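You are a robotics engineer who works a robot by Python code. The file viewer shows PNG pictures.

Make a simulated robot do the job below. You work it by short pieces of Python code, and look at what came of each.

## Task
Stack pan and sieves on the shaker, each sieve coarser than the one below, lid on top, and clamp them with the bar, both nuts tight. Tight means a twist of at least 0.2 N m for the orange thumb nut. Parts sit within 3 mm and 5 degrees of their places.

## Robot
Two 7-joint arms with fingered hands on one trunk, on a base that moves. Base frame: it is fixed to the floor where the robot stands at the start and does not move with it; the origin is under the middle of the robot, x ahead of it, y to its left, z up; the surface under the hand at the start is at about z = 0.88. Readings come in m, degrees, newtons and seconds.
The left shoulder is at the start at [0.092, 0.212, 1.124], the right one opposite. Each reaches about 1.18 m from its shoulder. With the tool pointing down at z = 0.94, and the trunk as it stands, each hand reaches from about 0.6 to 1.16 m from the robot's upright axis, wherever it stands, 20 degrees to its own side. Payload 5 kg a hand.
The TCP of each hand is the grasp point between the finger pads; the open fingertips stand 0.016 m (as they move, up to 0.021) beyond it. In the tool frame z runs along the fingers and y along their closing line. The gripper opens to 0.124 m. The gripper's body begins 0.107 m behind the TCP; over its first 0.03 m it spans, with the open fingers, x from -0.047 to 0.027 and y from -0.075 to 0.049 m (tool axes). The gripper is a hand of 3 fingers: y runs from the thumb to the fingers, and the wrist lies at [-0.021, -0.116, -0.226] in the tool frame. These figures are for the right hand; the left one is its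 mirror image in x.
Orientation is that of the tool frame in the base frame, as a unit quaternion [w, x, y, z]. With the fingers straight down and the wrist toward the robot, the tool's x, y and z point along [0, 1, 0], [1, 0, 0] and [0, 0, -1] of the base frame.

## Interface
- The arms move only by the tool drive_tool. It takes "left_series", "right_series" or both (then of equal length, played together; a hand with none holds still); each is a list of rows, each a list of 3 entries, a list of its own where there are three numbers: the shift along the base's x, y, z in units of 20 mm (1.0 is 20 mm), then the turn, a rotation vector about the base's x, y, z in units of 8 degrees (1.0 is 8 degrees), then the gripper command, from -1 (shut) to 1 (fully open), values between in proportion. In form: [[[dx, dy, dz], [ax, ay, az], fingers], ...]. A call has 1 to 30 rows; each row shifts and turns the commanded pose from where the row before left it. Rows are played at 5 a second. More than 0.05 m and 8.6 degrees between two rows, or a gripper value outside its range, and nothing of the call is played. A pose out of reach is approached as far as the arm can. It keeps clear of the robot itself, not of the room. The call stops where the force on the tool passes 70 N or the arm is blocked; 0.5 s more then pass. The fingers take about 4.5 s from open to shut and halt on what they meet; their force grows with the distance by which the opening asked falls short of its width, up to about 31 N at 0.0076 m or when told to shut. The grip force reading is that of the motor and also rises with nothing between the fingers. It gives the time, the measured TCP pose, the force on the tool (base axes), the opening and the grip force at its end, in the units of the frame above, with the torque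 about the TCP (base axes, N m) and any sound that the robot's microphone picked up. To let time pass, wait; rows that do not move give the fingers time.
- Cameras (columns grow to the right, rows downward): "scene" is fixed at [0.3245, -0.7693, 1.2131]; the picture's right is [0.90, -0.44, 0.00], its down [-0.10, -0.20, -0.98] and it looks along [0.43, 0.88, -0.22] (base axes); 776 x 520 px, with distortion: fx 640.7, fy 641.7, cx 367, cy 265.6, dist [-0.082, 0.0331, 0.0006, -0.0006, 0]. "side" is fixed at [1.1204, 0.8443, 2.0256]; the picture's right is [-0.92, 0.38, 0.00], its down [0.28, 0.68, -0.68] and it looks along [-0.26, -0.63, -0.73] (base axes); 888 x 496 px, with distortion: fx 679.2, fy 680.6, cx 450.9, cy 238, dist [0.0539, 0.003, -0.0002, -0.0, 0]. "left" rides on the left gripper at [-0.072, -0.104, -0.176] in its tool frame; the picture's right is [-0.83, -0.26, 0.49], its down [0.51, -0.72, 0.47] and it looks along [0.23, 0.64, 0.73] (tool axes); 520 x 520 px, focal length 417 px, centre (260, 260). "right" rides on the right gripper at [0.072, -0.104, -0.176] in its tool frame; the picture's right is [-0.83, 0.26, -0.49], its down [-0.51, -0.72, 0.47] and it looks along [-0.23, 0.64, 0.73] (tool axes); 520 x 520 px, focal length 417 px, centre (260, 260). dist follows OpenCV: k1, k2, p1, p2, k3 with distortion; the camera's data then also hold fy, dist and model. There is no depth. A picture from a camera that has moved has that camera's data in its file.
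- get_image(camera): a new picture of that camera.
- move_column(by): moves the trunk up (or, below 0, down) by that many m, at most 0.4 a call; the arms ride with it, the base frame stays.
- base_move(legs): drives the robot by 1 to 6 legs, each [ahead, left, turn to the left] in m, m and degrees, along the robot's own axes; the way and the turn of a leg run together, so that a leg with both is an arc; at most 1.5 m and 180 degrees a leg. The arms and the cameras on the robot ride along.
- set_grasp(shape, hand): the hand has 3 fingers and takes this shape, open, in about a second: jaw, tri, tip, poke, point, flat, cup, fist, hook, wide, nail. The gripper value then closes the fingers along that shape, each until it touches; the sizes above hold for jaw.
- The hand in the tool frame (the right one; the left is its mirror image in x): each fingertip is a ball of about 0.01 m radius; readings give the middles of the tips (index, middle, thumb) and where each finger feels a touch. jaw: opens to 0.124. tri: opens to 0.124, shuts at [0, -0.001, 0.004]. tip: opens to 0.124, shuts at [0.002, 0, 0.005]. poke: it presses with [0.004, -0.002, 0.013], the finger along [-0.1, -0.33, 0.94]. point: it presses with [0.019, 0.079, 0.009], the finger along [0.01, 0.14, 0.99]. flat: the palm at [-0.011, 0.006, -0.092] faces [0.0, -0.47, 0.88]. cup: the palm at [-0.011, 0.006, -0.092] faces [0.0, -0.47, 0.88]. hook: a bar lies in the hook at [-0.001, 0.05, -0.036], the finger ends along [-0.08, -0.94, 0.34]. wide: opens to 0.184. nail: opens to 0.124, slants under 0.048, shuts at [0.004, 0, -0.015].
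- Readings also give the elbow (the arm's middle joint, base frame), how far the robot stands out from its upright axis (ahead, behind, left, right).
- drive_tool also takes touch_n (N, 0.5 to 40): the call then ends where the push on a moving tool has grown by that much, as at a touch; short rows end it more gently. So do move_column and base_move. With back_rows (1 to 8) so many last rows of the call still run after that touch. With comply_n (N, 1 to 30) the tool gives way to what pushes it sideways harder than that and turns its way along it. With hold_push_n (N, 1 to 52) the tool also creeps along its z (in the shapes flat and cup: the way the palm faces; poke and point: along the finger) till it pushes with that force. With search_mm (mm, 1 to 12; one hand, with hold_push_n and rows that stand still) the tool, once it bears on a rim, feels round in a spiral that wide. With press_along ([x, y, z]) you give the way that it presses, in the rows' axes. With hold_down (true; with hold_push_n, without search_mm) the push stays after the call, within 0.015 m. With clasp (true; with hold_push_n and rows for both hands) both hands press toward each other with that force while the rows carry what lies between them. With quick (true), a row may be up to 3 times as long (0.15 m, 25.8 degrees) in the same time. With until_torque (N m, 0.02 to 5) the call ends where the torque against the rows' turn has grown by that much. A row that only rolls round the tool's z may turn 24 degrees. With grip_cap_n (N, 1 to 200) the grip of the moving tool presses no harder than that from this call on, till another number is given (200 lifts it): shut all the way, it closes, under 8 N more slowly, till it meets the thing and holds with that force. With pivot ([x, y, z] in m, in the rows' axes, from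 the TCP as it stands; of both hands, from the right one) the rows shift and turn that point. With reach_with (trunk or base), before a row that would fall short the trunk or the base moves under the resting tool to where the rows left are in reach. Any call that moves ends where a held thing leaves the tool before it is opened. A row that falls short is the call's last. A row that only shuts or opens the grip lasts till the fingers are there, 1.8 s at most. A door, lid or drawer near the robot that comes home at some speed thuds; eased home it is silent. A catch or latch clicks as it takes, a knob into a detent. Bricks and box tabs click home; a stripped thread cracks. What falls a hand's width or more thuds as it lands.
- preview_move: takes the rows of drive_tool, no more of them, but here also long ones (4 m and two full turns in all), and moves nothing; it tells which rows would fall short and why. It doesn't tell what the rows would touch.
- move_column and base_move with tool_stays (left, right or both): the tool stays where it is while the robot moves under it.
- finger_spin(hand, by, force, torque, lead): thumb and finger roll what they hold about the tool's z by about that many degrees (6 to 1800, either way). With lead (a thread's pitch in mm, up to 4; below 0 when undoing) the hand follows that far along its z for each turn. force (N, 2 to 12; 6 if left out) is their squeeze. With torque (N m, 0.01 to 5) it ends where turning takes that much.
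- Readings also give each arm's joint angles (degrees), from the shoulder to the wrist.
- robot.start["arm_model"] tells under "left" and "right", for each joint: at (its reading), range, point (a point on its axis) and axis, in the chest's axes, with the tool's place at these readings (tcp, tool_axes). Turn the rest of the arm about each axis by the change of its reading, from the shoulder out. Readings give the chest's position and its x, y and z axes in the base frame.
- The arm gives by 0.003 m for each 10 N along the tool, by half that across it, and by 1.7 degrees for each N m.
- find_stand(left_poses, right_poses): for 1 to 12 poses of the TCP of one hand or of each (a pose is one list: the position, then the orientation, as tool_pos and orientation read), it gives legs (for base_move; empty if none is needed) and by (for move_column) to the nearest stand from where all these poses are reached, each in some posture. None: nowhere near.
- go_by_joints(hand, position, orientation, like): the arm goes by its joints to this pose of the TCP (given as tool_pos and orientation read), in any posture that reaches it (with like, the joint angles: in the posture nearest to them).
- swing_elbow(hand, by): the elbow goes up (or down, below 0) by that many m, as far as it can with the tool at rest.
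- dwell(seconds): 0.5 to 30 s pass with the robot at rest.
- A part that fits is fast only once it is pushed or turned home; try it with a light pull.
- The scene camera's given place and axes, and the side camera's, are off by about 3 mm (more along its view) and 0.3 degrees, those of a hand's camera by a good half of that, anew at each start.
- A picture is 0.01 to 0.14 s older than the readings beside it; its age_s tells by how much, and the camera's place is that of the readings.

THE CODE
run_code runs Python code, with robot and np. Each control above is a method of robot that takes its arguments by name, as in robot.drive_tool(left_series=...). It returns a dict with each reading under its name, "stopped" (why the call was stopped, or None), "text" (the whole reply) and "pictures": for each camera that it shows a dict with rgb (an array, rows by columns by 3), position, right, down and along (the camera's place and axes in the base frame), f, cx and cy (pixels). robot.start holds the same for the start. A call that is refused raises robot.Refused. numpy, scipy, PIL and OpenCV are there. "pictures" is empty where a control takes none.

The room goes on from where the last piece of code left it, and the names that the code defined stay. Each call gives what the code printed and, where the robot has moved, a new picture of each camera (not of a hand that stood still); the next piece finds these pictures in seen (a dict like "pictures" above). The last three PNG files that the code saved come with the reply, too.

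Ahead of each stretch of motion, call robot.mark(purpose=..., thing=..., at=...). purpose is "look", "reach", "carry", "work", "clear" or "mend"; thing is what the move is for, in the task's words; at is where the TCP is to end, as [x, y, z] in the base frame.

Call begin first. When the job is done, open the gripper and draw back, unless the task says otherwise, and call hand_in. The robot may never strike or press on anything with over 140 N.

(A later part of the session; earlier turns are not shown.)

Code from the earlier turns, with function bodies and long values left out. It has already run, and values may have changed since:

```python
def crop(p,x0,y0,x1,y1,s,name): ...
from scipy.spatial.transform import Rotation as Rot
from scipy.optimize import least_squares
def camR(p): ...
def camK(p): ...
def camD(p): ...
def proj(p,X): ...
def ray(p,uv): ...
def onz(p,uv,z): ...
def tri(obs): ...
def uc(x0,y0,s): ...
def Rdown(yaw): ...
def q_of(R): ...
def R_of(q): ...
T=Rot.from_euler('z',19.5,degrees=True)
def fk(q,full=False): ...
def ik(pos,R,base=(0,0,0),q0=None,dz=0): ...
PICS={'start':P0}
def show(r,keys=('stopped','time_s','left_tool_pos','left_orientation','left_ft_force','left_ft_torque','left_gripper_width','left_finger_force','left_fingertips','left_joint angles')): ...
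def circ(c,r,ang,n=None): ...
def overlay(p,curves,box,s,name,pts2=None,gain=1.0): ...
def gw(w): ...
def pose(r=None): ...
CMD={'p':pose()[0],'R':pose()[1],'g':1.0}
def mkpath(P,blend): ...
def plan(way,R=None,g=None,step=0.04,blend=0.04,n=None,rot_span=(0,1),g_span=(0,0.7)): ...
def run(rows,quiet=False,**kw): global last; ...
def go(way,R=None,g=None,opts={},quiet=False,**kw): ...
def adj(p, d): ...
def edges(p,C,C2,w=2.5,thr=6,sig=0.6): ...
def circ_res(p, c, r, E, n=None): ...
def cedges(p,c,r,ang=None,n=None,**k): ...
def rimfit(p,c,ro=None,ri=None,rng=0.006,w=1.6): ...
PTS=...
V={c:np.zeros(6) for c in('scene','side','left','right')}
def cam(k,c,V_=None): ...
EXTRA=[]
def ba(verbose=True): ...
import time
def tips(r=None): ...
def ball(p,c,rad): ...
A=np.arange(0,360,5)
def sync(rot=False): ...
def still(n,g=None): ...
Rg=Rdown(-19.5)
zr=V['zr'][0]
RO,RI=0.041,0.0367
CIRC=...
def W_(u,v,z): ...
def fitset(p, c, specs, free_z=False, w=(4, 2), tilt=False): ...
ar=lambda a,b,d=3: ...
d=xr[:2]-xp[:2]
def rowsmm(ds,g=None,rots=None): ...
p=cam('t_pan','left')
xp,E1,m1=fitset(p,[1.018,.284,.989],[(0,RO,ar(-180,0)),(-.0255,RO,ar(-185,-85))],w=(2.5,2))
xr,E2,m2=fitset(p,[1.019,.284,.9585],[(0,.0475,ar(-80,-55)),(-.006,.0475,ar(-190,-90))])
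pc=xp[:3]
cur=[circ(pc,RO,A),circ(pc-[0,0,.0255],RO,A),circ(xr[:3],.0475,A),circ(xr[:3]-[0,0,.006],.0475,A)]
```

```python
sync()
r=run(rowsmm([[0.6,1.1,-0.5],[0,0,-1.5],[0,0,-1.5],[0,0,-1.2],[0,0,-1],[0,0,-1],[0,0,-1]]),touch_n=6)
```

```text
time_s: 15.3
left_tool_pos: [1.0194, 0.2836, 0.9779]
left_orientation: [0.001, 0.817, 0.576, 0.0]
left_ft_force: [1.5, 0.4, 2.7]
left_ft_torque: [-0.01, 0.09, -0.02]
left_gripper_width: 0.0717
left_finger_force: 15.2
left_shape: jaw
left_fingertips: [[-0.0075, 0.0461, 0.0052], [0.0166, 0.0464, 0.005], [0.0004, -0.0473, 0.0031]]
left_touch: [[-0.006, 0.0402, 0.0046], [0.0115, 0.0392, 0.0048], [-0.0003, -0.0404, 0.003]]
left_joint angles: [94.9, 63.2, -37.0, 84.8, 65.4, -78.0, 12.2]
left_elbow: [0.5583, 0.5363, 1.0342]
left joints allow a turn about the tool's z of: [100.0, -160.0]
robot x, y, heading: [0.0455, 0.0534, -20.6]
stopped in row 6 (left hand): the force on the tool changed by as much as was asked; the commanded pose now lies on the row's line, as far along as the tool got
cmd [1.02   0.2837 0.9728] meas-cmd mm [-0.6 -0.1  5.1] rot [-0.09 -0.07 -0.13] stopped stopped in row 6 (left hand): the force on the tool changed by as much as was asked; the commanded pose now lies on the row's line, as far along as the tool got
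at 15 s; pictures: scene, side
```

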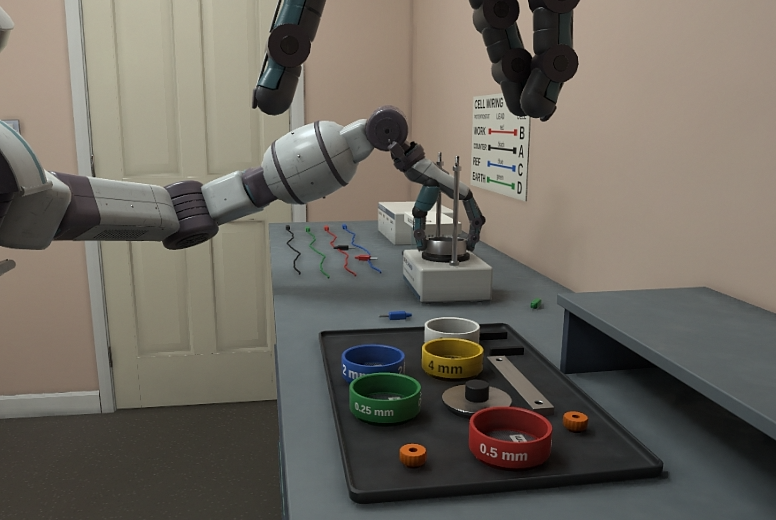

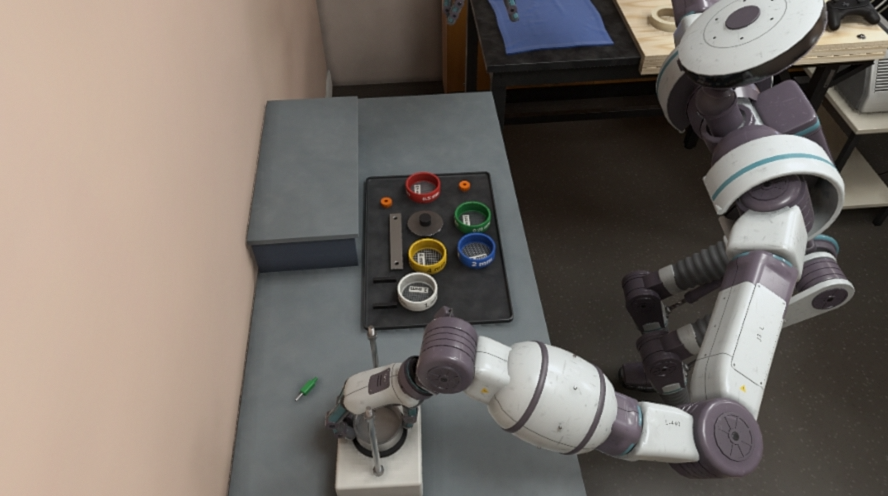

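```python
sync()
r=run(rowsmm([[0.9,0.2,-0.5],[0,0,-1.0],[0,0,-1.0],[0,0,-1],[0,0,-1],[0,0,-1]]),touch_n=6)
PICS['t_pan']={c:robot.get_image(camera=c)['pictures'][c] for c in('left','scene','side')}
p=cam('t_pan','left'); tp,tR=pose()
xp,E1,m1=fitset(p,[1.0195,.2848,tp[2]+.0085],[(0,RO,ar(-180,0)),(-.0255,RO,ar(-185,-85))],w=(2.5,2))
xr,E2,m2=fitset(p,[1.019,.284,.9585],[(0,.0475,ar(-80,-60)),(-.006,.0475,ar(-190,-90))])
print(xp,m1,xr,m2)
overlay(p,[circ(xp[:3],RO,A)],(190,240,440,490),4,'a.png',np.r_[E1,E2],gain=1.8)
overlay(cam('t_pan','scene'),[],(400,200,500,280),10,'c.png',gain=1.5)
```

```text
time_s: 16.9
left_tool_pos: [1.0201, 0.2838, 0.9751]
left_orientation: [0.002, 0.816, 0.577, 0.003]
left_ft_force: [1.4, 0.3, 4.8]
left_ft_torque: [0.02, -0.09, 0.0]
left_gripper_width: 0.0714
left_finger_force: 15.3
left_shape: jaw
left_fingertips: [[-0.0075, 0.0461, 0.0052], [0.0161, 0.0457, 0.0037], [-0.0006, -0.0482, 0.0026]]
left_touch: [[-0.0062, 0.0409, 0.0045], [0.0121, 0.0381, 0.0043], [-0.0006, -0.0403, 0.0027]]
left_joint angles: [94.2, 63.3, -36.9, 85.2, 65.2, -77.2, 12.4]
left_elbow: [0.5554, 0.5347, 1.0311]
left joints allow a turn about the tool's z of: [100.0, -160.0]
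robot x, y, heading: [0.0455, 0.0534, -20.6]
cmd [1.0203 0.2838 0.9724] meas-cmd mm [-0.2  0.   2.7] rot [ 0.01 -0.41  0.03] stopped None
[1.0198 0.2836 0.9836 0.     0.    ] 0.24 [1.019  0.2837 0.9585 0.     0.    ] 0.13
at 17 s; pictures: scene, left, side, a.png, c.png
```

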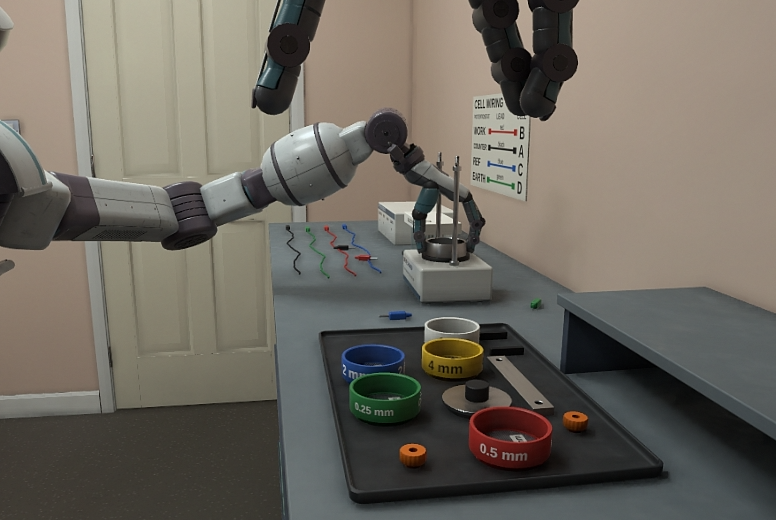

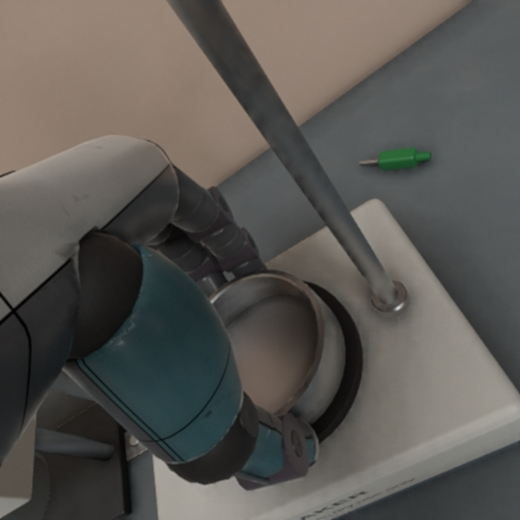

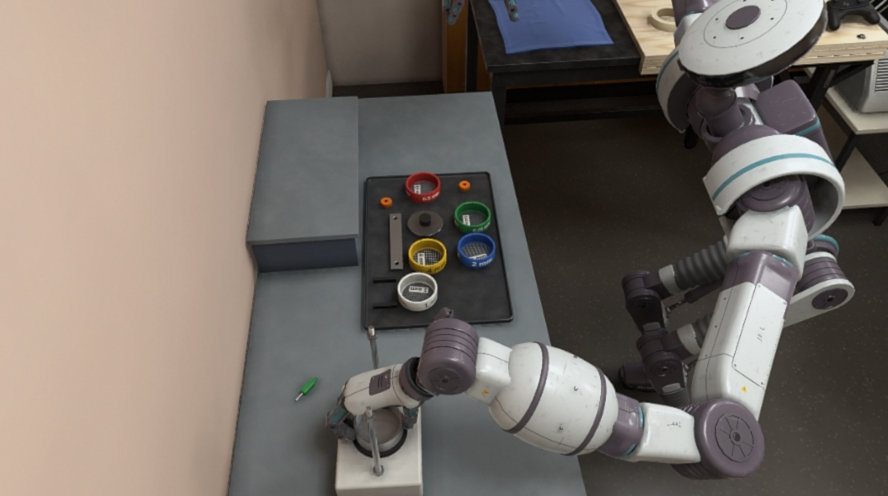

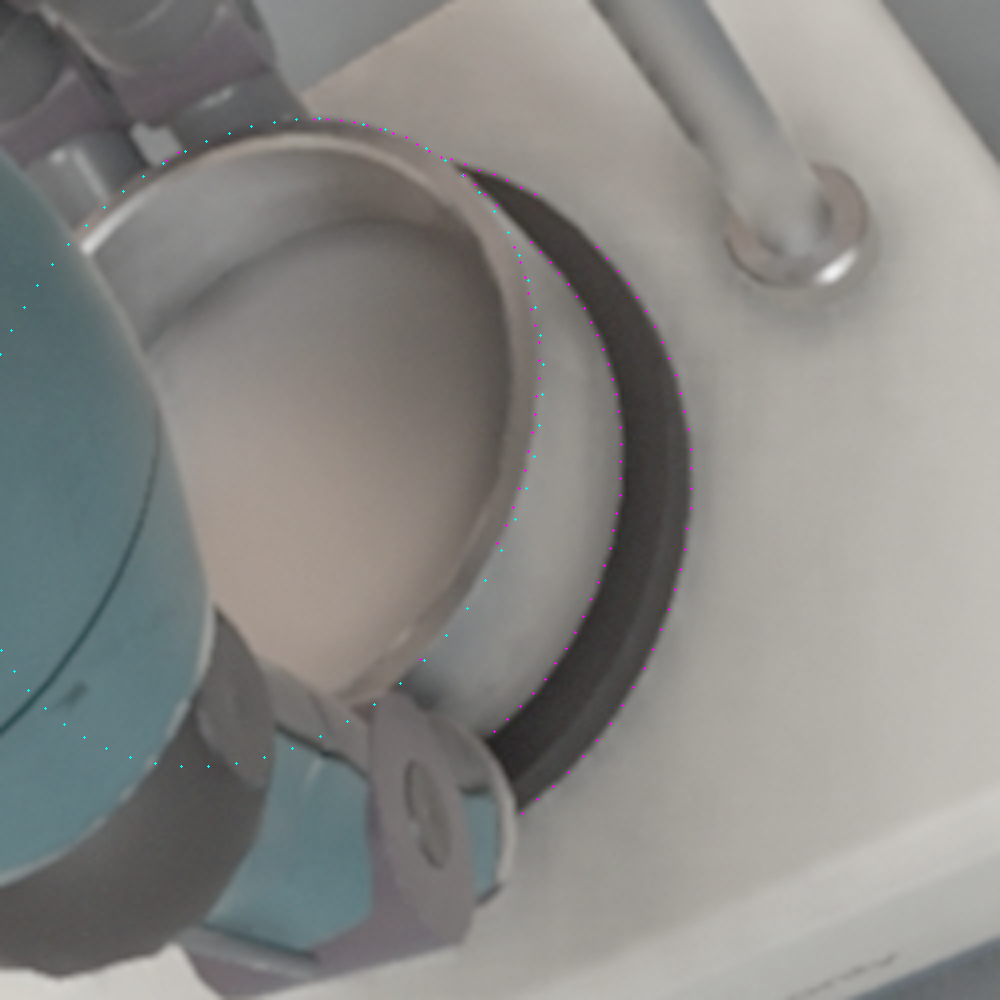

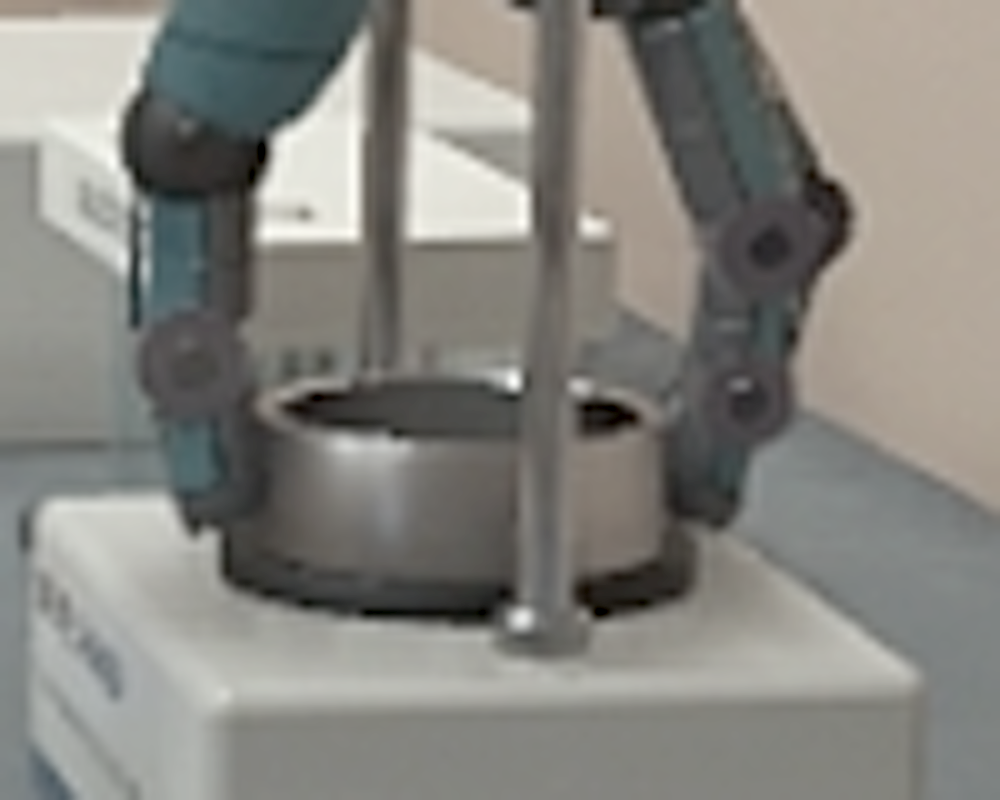

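```python
OPEN=gw(0.093)
def release(g=OPEN,n=2):
    return run(still(n,g),quiet=True)
def leave_to(tgt,R=Rg,g=OPEN,up=0.05,zover=0.05):
    p0=CMD['p'].copy(); u0,v0,_=T.apply(p0)
    way=[p0+[0,0,up],W_(0.73,v0,p0[2]+up),np.array(tgt)+[0,0,zover],tgt]
    return plan(way,R,g,blend=[0.018,0.07,0.05],step=0.042,rot_span=(0.3,0.9))[0]
robot.mark(purpose='clear',thing='pan',at=(pose()[0]+[0,0,0.05]).tolist())
r=release(); print(r['left_gripper_width'],r['left_ft_force'])
assert r['left_gripper_width']>0.088
sync()
tgt=np.r_[V['green'],0.913]-Rg.apply([0.001,-0.001,0])
rows=leave_to(tgt+[0,0,0.04]); print(len(rows),robot.preview_move(left_series=rows)['text'])
robot.mark(purpose='reach',thing='0.25 mm sieve',at=tgt.tolist())
r=run(rows); print(T.apply(r['left_elbow']))
```

```text
cmd [1.0203 0.2838 0.9724] meas-cmd mm [-0.2  0.1  2.7] rot [ 0.01 -0.41  0.03] stopped None
0.0916 [0.6, 0.4, -0.1]
20 every row is in reach
left fingertips at the last pose, as now bent (base frame): [[0.699, -0.193, 0.946], [0.708, -0.17, 0.946], [0.596, -0.147, 0.948]]
time_s: 23.3
left_tool_pos: [0.6504, -0.1659, 0.9507]
left_orientation: [-0.002, 0.817, 0.577, 0.001]
left_ft_force: [0.2, 0.4, -0.6]
left_ft_torque: [0.0, 0.01, 0.02]
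left_gripper_width: 0.0917
left_finger_force: 0.0
left_shape: jaw
left_fingertips: [[-0.0085, 0.0559, 0.0042], [0.0161, 0.0563, 0.0048], [0.0002, -0.0572, 0.0024]]
left_joint angles: [115.0, 34.6, -72.8, 126.8, 53.0, -102.7, 83.0]
left_elbow: [0.6747, 0.3056, 1.0679]
left joints allow a turn about the tool's z of: [250.0, -90.0]
robot x, y, heading: [0.0455, 0.0534, -20.6]
cmd [ 0.6492 -0.1649  0.953 ] meas-cmd mm [ 1.2 -1.  -2.3] rot [ 0.25  0.04 -0.04] stopped None
[0.534  0.5133 1.0679]
at 23 s; pictures: scene, left, side
```

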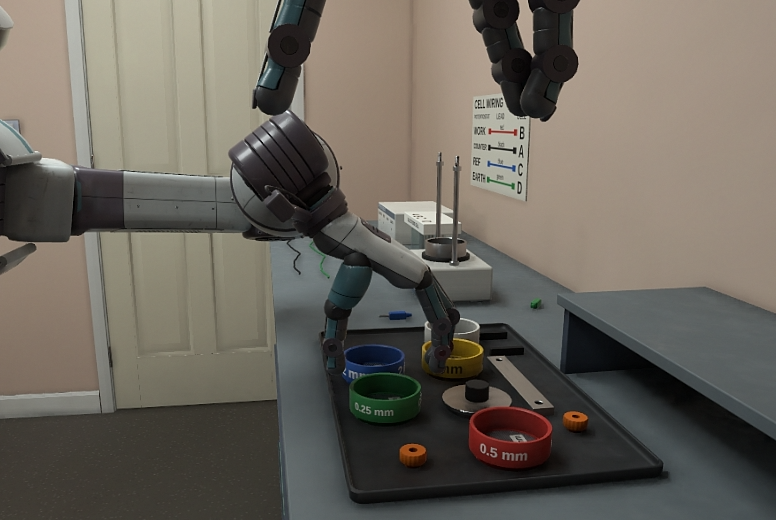

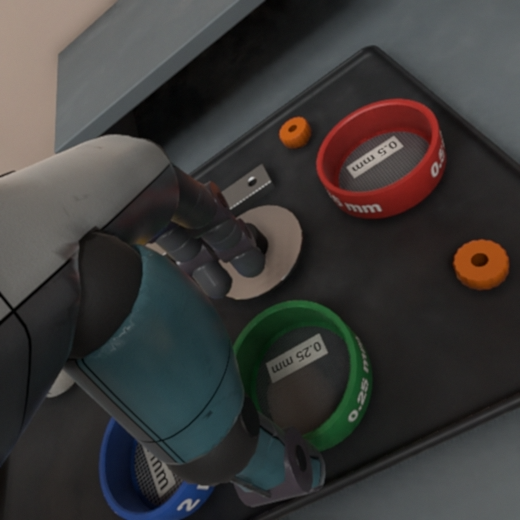

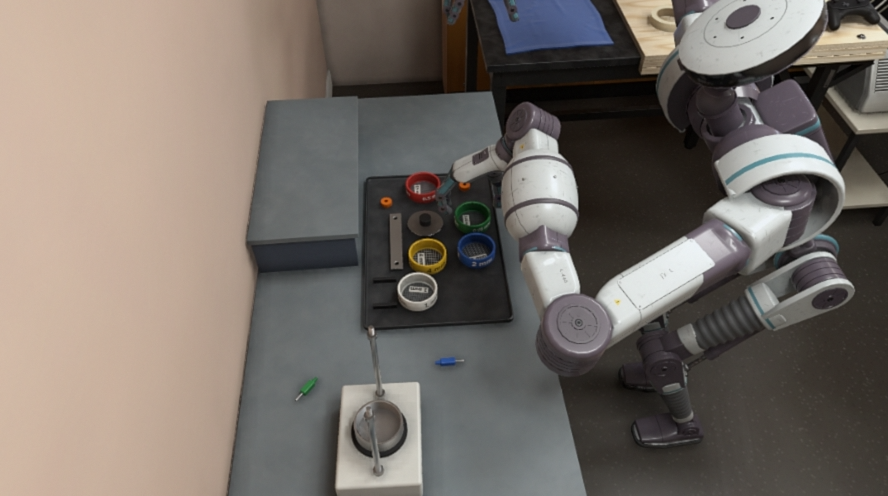

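```python
PICS['pre_green']=dict(seen)
p=cam('pre_green','left')
for o in('green','red','blue'):
    x,Eo,Ei,m=rimfit(p,np.r_[V[o],zr],rng=0.004); print(o,((x[:2]-V[o])*1000).round(1),x[2:],len(Eo),len(Ei),round(m,2))
    CIRC+=[('pre_green','left',o,'zr','ro',Eo),('pre_green','left',o,'zr','ri',Ei)]
overlay(p,[V['holeA'],V['nutB']],(220,100,340,220),9,'a.png',gain=1.6)
overlay(p,[V['nutA']],(440,225,520,305),10,'b.png',gain=1.6)
overlay(cam('h_pan','left'),[circ([*V['rodR'][:2],1.136],.009,A),circ([*V['rodR'][:2],1.128],.009,A)],(160,0,280,100),9,'c.png',gain=1.6)
```

```text
green [-0.4 -0.9] [0.0412 0.0368] 54 61 0.3
red [ 0.8 -0.8] [0.041  0.0372] 89 90 0.29
blue [-0.4 -1.8] [0.0415 0.0367] 28 46 0.18
at 23 s; pictures: a.png, b.png, c.png
```

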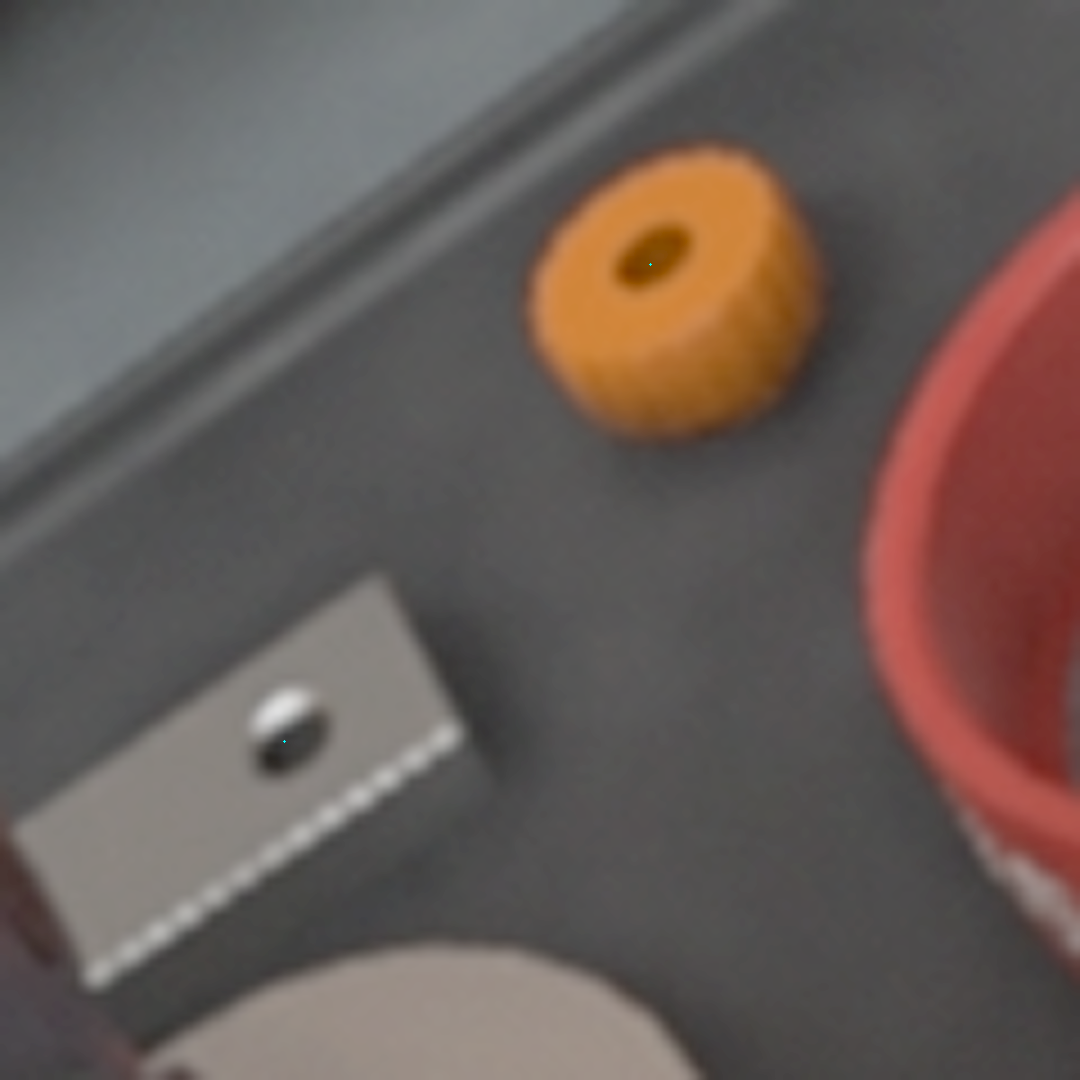

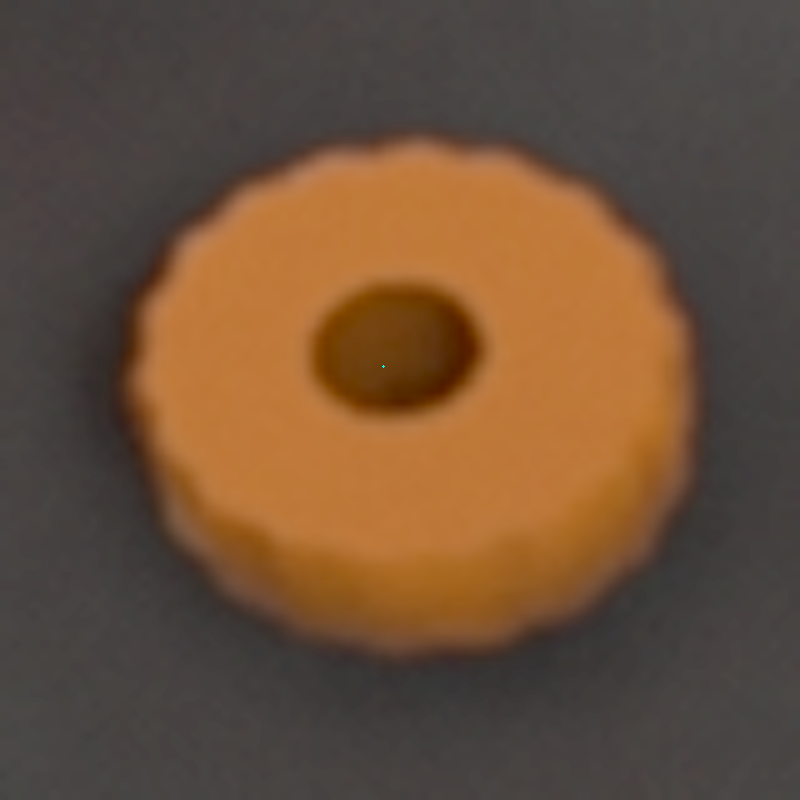

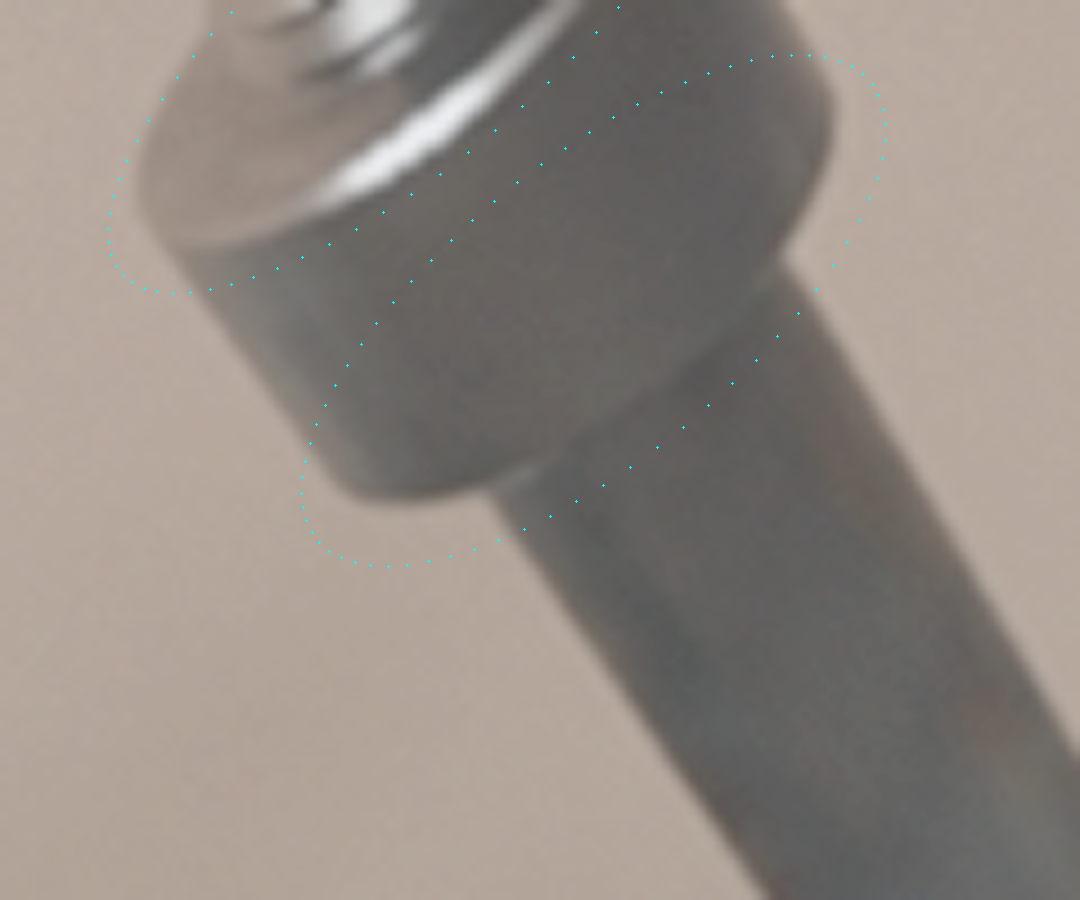

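```python
u1=uc(220,100,9); u2=uc(440,225,10)
PTS['nutB'].append(('pre_green','left',u1(653,257))); PTS['holeA'].append(('pre_green','left',u1(289,732))); PTS['nutA'].append(('pre_green','left',u2(397,348)))
def grip_at(tgt,cap=15,step=0.02,R=None):
    r=go(tgt,R=R,step=step,quiet=True)
    assert not r['stopped'] and np.linalg.norm(r['left_ft_force'])<4 and np.linalg.norm(pose()[0]-tgt)<0.003,r['text']
    r=run(still(1,-1),grip_cap_n=cap,quiet=True)
    print({k:r.get(k) for k in('left_tool_pos','left_gripper_width','left_finger_force','left_fingertips','left_touch','left_ft_force')})
    return r
def carry_to(tgt,R=Rg,lift=0.09):
    p0=CMD['p'].copy(); tu,tv,_=T.apply(tgt)
    way=[p0+[0,0,lift],W_(0.73,tv,tgt[2]+0.014),tgt]
    rows=plan(way,R,blend=[0.045,0.07],step=0.04,rot_span=(0.12,0.7))[0]
    t=robot.preview_move(left_series=rows)['text']; assert t.startswith('every row'),t
    return run(rows)
sync()
r=grip_at(tgt)
assert 0.066<r['left_gripper_width']<0.08 and r['left_finger_force']>10
gz=zr-pose()[0][2]; print('rim above TCP',gz)
SEAT=np.array([1.0203,0.2838])
robot.mark(purpose='carry',thing='0.25 mm sieve',at=[*SEAT,0.984+0.0255-gz])
r=carry_to(np.r_[SEAT-[0.0005,0.001],0.984+0.0255-gz+0.016])
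```

```text
cmd [ 0.6492 -0.1649  0.913 ] meas-cmd mm [-0.6 -0.1  0.7] rot [ 0.25  0.04 -0.04] stopped None
cmd [ 0.6492 -0.1649  0.913 ] meas-cmd mm [-0.6 -0.2  1.2] rot [ 0.19  0.13 -0.04] stopped None
{'left_tool_pos': [0.6486, -0.1651, 0.9142], 'left_gripper_width': 0.0739, 'left_finger_force': 15.6, 'left_fingertips': [[-0.008, 0.0472, 0.0051], [0.0163, 0.0463, 0.0053], [0.0, -0.0478, 0.0043]], 'left_touch': [[-0.0061, 0.0396, 0.005], [0.0145, 0.0374, 0.0055], [-0.0023, -0.0405, 0.0045]], 'left_ft_force': [0.5, -0.4, 0.2]}
rim above TCP 0.004972587266164008
time_s: 30.7
left_tool_pos: [1.0192, 0.2809, 1.0227]
left_orientation: [0.0, 0.817, 0.577, 0.0]
left_ft_force: [0.2, 0.2, 0.5]
left_ft_torque: [0.03, 0.0, -0.01]
left_gripper_width: 0.0717
left_finger_force: 15.1
left_shape: jaw
left_fingertips: [[-0.009, 0.0457, 0.0048], [0.0163, 0.0463, 0.0053], [0.0011, -0.0482, 0.0034]]
left_touch: [[-0.0079, 0.0404, 0.0051], [0.0139, 0.0381, 0.0051], [-0.0006, -0.0418, 0.0029]]
left_joint angles: [115.0, 67.9, -61.7, 83.8, 74.7, -73.1, 14.9]
left_elbow: [0.5531, 0.5499, 1.1045]
left joints allow a turn about the tool's z of: [100.0, -150.0]
robot x, y, heading: [0.0455, 0.0534, -20.6]
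cmd [1.0198 0.2828 1.0205] meas-cmd mm [-0.6 -1.9  2.2] rot [ 0.    0.   -0.04] stopped None
at 31 s; pictures: scene, left, side
```

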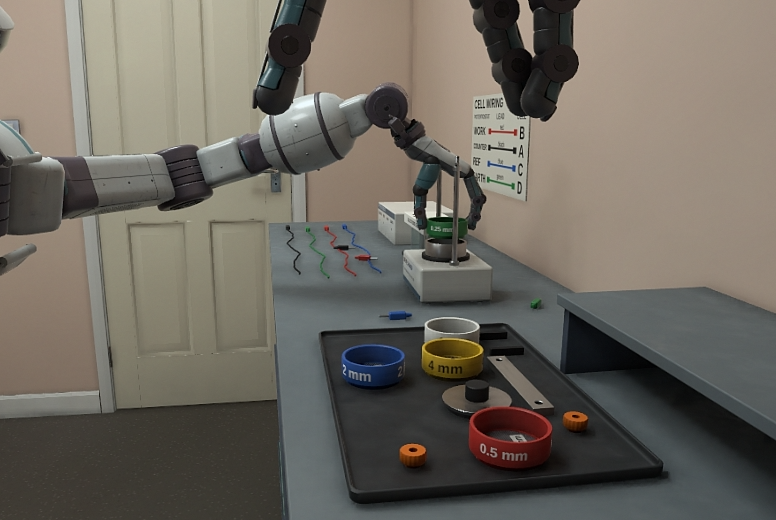

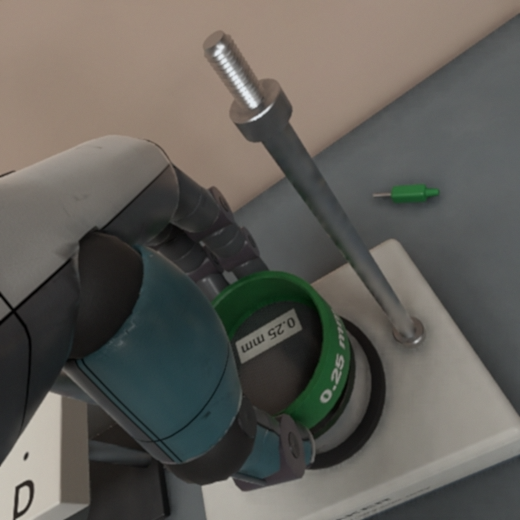

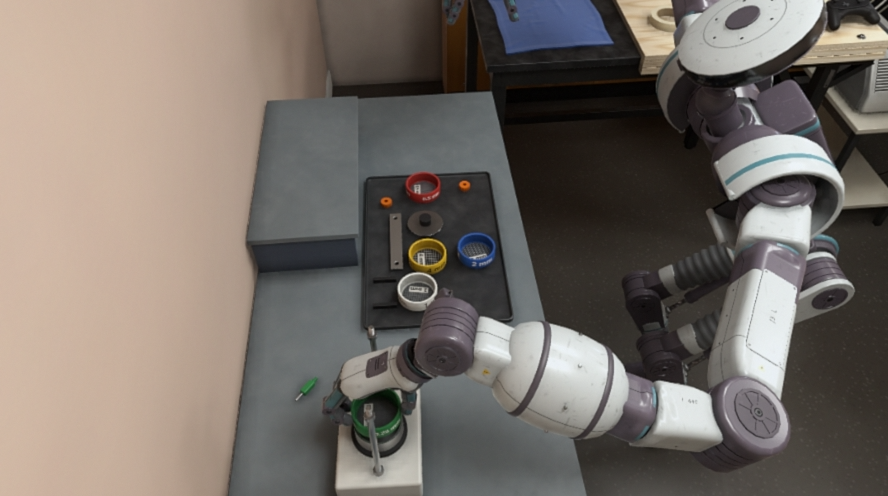

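```python
PICS['h_green']=dict(seen)
def rod_pts(p,xy,rr,zs):
    d=np.array(xy[:2])-p['position'][:2]; D=np.linalg.norm(d); d/=D; n=np.array([-d[1],d[0]]); s=rr/D; c=np.sqrt(1-s*s)
    return [np.c_[np.tile(xy[:2]+rr*(sg*c*n-s*d),(len(zs),1)),zs] for sg in(1,-1)]
def rod_edges(p,xy,rr,zs,w=3,thr=5):
    return [np.array([e[1] for e in edges(p,C,C+[0,0,.001],w=w,thr=thr)]).reshape(-1,2) for C in rod_pts(p,xy,rr,zs)]
def rod_res(p,xy,rr,Es,z=(1.0,1.1)):
    out=[]
    for C,E in zip(rod_pts(p,xy,rr,np.array(z)),Es):
        a,b=proj(p,C); t=(b-a)/np.linalg.norm(b-a); out.append((E-a)@np.array([t[1],-t[0]]))
    return np.concatenate(out)
RODS=[]
V.update(seat=np.array([1.0195,.2845]),zt=np.array([.9585]),zb=np.array([.9525]),rro=np.array([.0475]),rr=np.array([.005]))
for k in('h_pan','t_pan','h_green'):
    p=cam(k,'left')
    RODS.append((k,'left','rodR',rod_edges(p,V['rodR'],.005,np.arange(1.06,1.12,.002),w=5)))
    CIRC.append((k,'left','seat','zb','rro',cedges(p,[*V['seat'],.9525],.0475,ar(-188,-95),w=3)))
    CIRC.append((k,'left','seat','zt','rro',cedges(p,[*V['seat'],.9585],.0475,ar(-75,-58),w=3)))
def ba(verbose=True,iters=8):
    for n,o in PTS.items():
        if n not in V: V[n]=tri([(cam(k,c),uv) for k,c,uv in o])[0]
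    terms=[]
    def ck(k,c):
        if c in('left','right'): V.setdefault(('n',k,c),np.zeros(6)); return [c,('n',k,c)]
        return [c]
    for n,o in PTS.items():
        for k,c,uv in o: terms.append((ck(k,c)+[n],lambda k=k,c=c,uv=uv,n=n:proj(cam(k,c),V[n])[0]-uv,0.4,1.0))
    for k,c,o,z,rn,E in CIRC:
        if len(E)>3: terms.append((ck(k,c)+[o,z,rn],lambda k=k,c=c,o=o,z=z,rn=rn,E=E:circ_res(cam(k,c),np.r_[V[o][:2],V[z]],V[rn][0],E),1.0,0.5))
    for k,c,o,Es in RODS: terms.append((ck(k,c)+[o,'rr'],lambda k=k,c=c,o=o,Es=Es:rod_res(cam(k,c),V[o],V['rr'][0],Es),1.0,0.7))
    terms+=EXTRA
    for c in('scene','side'): terms.append(([c],lambda c=c:V[c]/np.array([.003,.003,.005]+[np.radians(.3)]*3),1,None))
    for c in('left','right'): terms.append(([c],lambda c=c:V[c]/np.array([.0017,.0017,.0025]+[np.radians(.18)]*3),1,None))
    for k in V:
        if isinstance(k,tuple): terms.append(([k],lambda k=k:V[k]/np.array([.0004]*3+[np.radians(.08)]*3),1,None))
    keys=list(V); idx=dict(zip(keys,np.cumsum([0]+[len(V[k]) for k in keys]))); N=sum(len(V[k]) for k in keys)
    for k in keys: V[k]=np.array(V[k],float)
    for it in range(iters):
        H=np.eye(N)*1.0; g=np.zeros(N)
        for ks,f,sg,rb in terms:
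            r0=np.atleast_1d(f()).copy(); J=[];ii=[]
            for k in ks:
                for j in range(len(V[k])):
                    V[k][j]+=1e-6; J.append((np.atleast_1d(f())-r0)/1e-6); V[k][j]-=1e-6; ii.append(idx[k]+j)
            J=np.array(J).T; w=np.ones(len(r0))/sg**2
            if rb: w/=1+(r0/(rb*(3 if it<2 else 1)))**2
            H[np.ix_(ii,ii)]+=J.T@(J*w[:,None]); g[ii]+=J.T@(w*r0)
        dx=-np.linalg.solve(H,g)
        for k in keys: V[k]+=dx[idx[k]:idx[k]+len(V[k])]
    sd_=np.sqrt(np.diag(np.linalg.inv(H)))
    for k in keys:
        sg=sd_[idx[k]:idx[k]+len(V[k])]
        if len(V[k])==6:
            if verbose==2 or not isinstance(k,tuple): print(k,(V[k][:3]*1000).round(1),np.degrees(V[k][3:]).round(2),'+-',(sg[:3]*1000).round(1))
        elif verbose: print(k,V[k],end='; ')
    print()
EXTRA=[(['rodR','baseR'],lambda:V['rodR'][:2]-V['baseR'][:2],.0002,None),(['rodL','baseL'],lambda:V['rodL'][:2]-V['baseL'][:2],.0002,None),
(['rodR','rodL','seat'],lambda:np.r_[(V['rodR'][:2]+V['rodL'][:2])/2-V['seat'],V['rodR'][2]-V['rodL'][2]],.0001,None),
(['nutA','nutB','holeA','holeB'],lambda:np.r_[V['nutA'][2]-V['nutB'][2],V['holeA'][2]-V['holeB'][2]],.0001,None)]
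t=time.time(); ba(2); print(time.time()-t)
p=cam('h_green','left')
overlay(p,[circ(V['rodR'],.004,A),V['rodR'],circ([*V['rodR'][:2],1.1365],.008,A),circ([*V['rodR'][:2],1.1285],.008,A)],(190,20,320,160),8,'a.png',gain=1.3)
overlay(p,[circ([*V['baseR'][:2],.957],.009,A)],(190,240,440,490),5,'b.png',np.concatenate([c[5] for c in CIRC if c[0]=='h_green']),gain=1.8)
```

```text
scene [ 4.7 -2.2 -0.4] [ 0.02  0.08 -0.03] +- [1.4 1.5 1.7]
side [-1.9 -0.7  2.9] [-0.12 -0.08  0.26] +- [2.  2.  2.7]
left [1.2 0.8 0.1] [ 0.15 -0.    0.11] +- [1.2 1.1 1.4]
right [-0.6 -0.3 -1.8] [-0.01  0.07 -0.02] +- [1.3 1.3 1.4]
pan [0.73   0.0345]; white [ 0.8399 -0.0064]; yellow [ 0.7875 -0.0922]; blue [ 0.6804 -0.068 ]; green [ 0.6482 -0.1636]; red [ 0.7173 -0.3041]; zr [0.9191]; ro [0.0411]; ri [0.0367]; rodR [0.9961 0.2194 1.1543]; rodL [1.042  0.3512 1.1543]; baseR [0.9961 0.2195 0.9556]; baseL [1.042  0.3512 0.9558]; nutA [ 0.6189 -0.2791  0.9028]; nutB [ 0.8143 -0.2963  0.9028]; holeA [ 0.8112 -0.2399  0.8971]; holeB [ 0.8547 -0.1072  0.8971]; knob [ 0.7522 -0.1984  0.9148]; ('n', 'start', 'left') [-0.2  0.  -0.1] [-0.    0.04  0.03] +- [0.4 0.4 0.4]
('n', 'b', 'right') [-0.1  0.1 -0. ] [0.02 0.05 0.01] +- [0.4 0.4 0.4]
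('n', 'pre_pan', 'left') [ 0.3  0.2 -0.2] [ 0.02 -0.05 -0.01] +- [0.3 0.3 0.3]
('n', 'b', 'left') [ 0.2 -0.3  0.1] [-0.09 -0.04  0.05] +- [0.4 0.4 0.4]
('n', 'start', 'right') [ 0.1 -0.1  0. ] [-0.02 -0.04 -0.02] +- [0.4 0.4 0.4]
seat [1.019  0.2853]; zt [0.9596]; zb [0.9515]; rro [0.0476]; rr [0.0049]; ('n', 'pre_green', 'left') [-0.1  0.2 -0.3] [ 0.04  0.01 -0.06] +- [0.3 0.3 0.3]
('n', 'g_pan', 'left') [-0.1 -0.1  0.6] [0.05 0.03 0.03] +- [0.3 0.3 0.3]
('n', 'h_pan', 'left') [-0.4  0.3  0.1] [0.02 0.03 0.01] +- [0.3 0.3 0.4]
('n', 't_pan', 'left') [-0.3  0.5 -0. ] [ 0.07  0.04 -0.01] +- [0.3 0.3 0.4]
('n', 'h_green', 'left') [ 0.7 -0.7 -0.1] [-0.08 -0.06 -0.02] +- [0.3 0.3 0.4]

2.59281849861145
at 31 s; pictures: a.png, b.png
```

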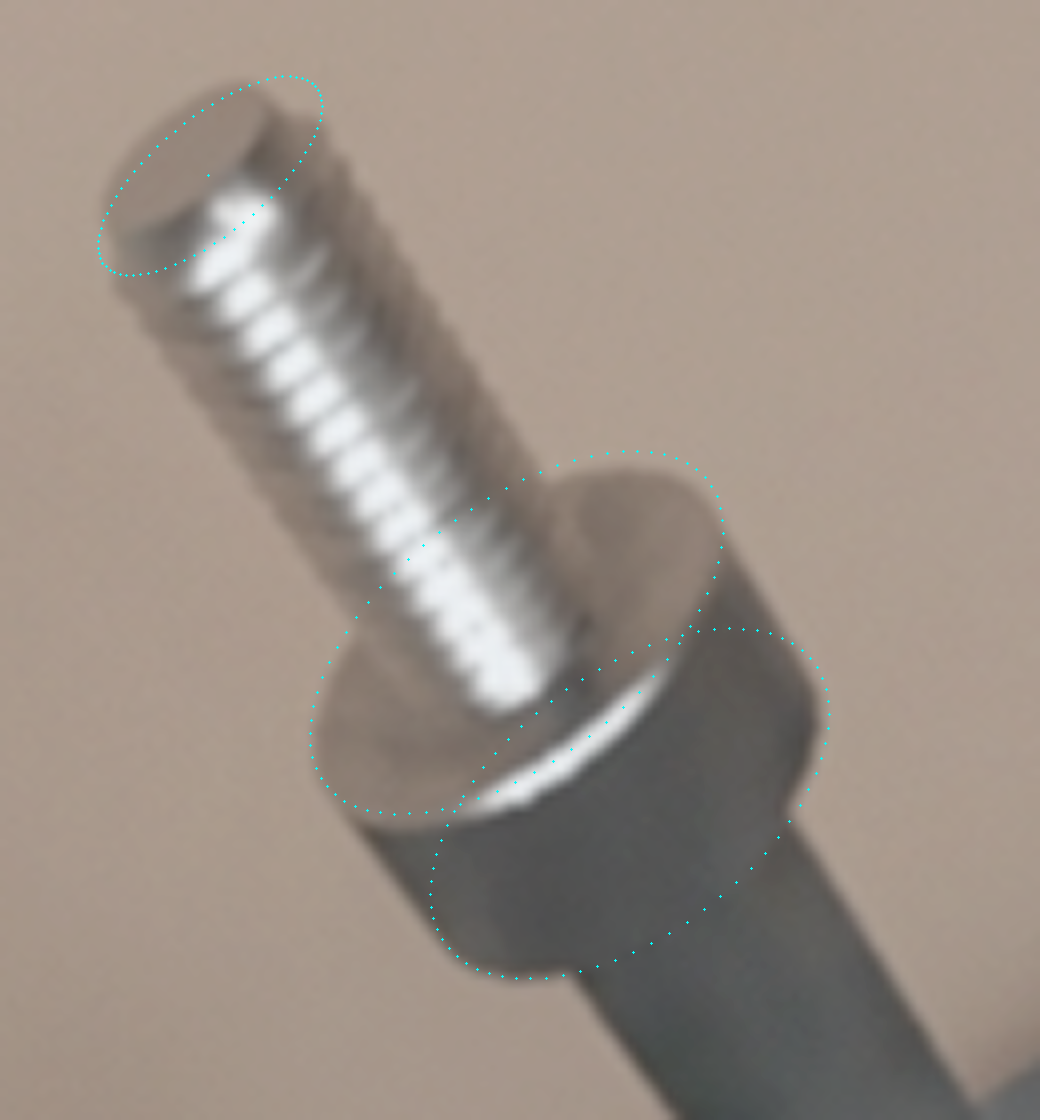

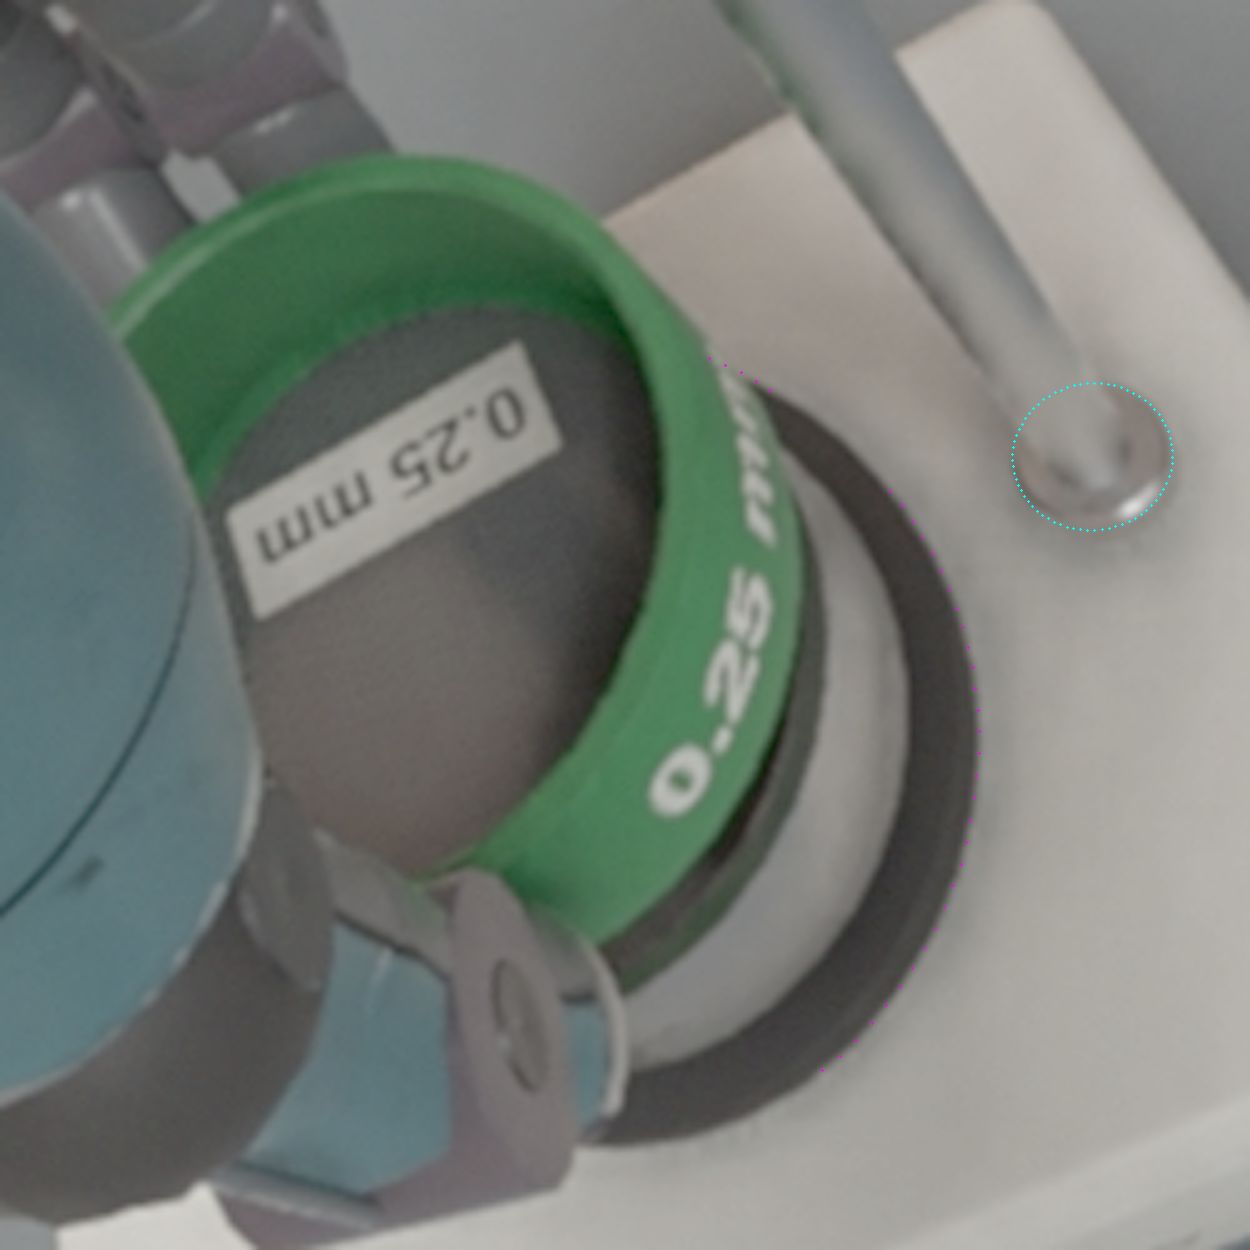

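```python
zr=V['zr'][0]
HELD=[(0,RO,ar(-80,5)),(0,RI,ar(-180,-85)),(-.0255,RO,ar(-185,-118))]
def measure(k,zlow,gz,low=None):
    p=cam(k,'left'); tp,tR=pose()
    c0=tp+tR.apply([0,-0.001,-gz])
    xh,E1,m1=fitset(p,c0,HELD,w=(4,2)); xz,_,mz=fitset(p,xh[:3],HELD,w=(2,2),free_z=True); xt,_,mt=fitset(p,xh[:3],HELD,w=(2,2),tilt=True)
    xl,E2,m2=fitset(p,[*V['seat'],zlow],low or [(0,RO,ar(-185,-112))],w=(3,2))
    print('held',xh,m1,'\n freez',xz,mz,'\n tilt',xt[:3],np.degrees(xt[3:]).round(1),mt,'\nlower',xl,m2,'seat',V['seat'])
    print('in hand',tR.inv().apply(xh[:3]-tp)*1000,' lower-held',(xl[:2]-xh[:2])*1000,' seat-held',(V['seat']-xh[:2])*1000)
    cur=[circ(xh[:3],RO,A),circ(xh[:3],RI,A),circ(xh[:3]-[0,0,.0255],RO,A),circ([*V['seat'],zlow],RO,A)]
    overlay(p,cur,(190,240,440,490),4,'a.png',np.r_[E1,E2],gain=1.6)
    u=proj(cam(k,'scene'),[*V['seat'],zlow+.01])[0].astype(int)
    overlay(cam(k,'scene'),cur,(u[0]-45,u[1]-30,u[0]+45,u[1]+25),10,'b.png',gain=1.5)
    return xh,xl
xh,xl=measure('h_green',0.984,gz,low=[(0,RO,ar(-185,-112)),(-.0255,RO,ar(-185,-100))])
```

```text
held [1.0181 0.282  1.0277 0.     0.    ] 0.37 
 freez [1.0189 0.2819 1.0264 0.     0.    ] 0.27 
 tilt [1.0182 0.282  1.0277] [ 1.3 -0.1] 0.21 
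lower [1.0191 0.2849 0.984  0.     0.    ] 0.33 seat [1.019  0.2853]
in hand [ 0.6987 -1.4321 -4.9726]  lower-held [0.9681 2.8424]  seat-held [0.937 3.277]
at 31 s; pictures: a.png, b.png
```

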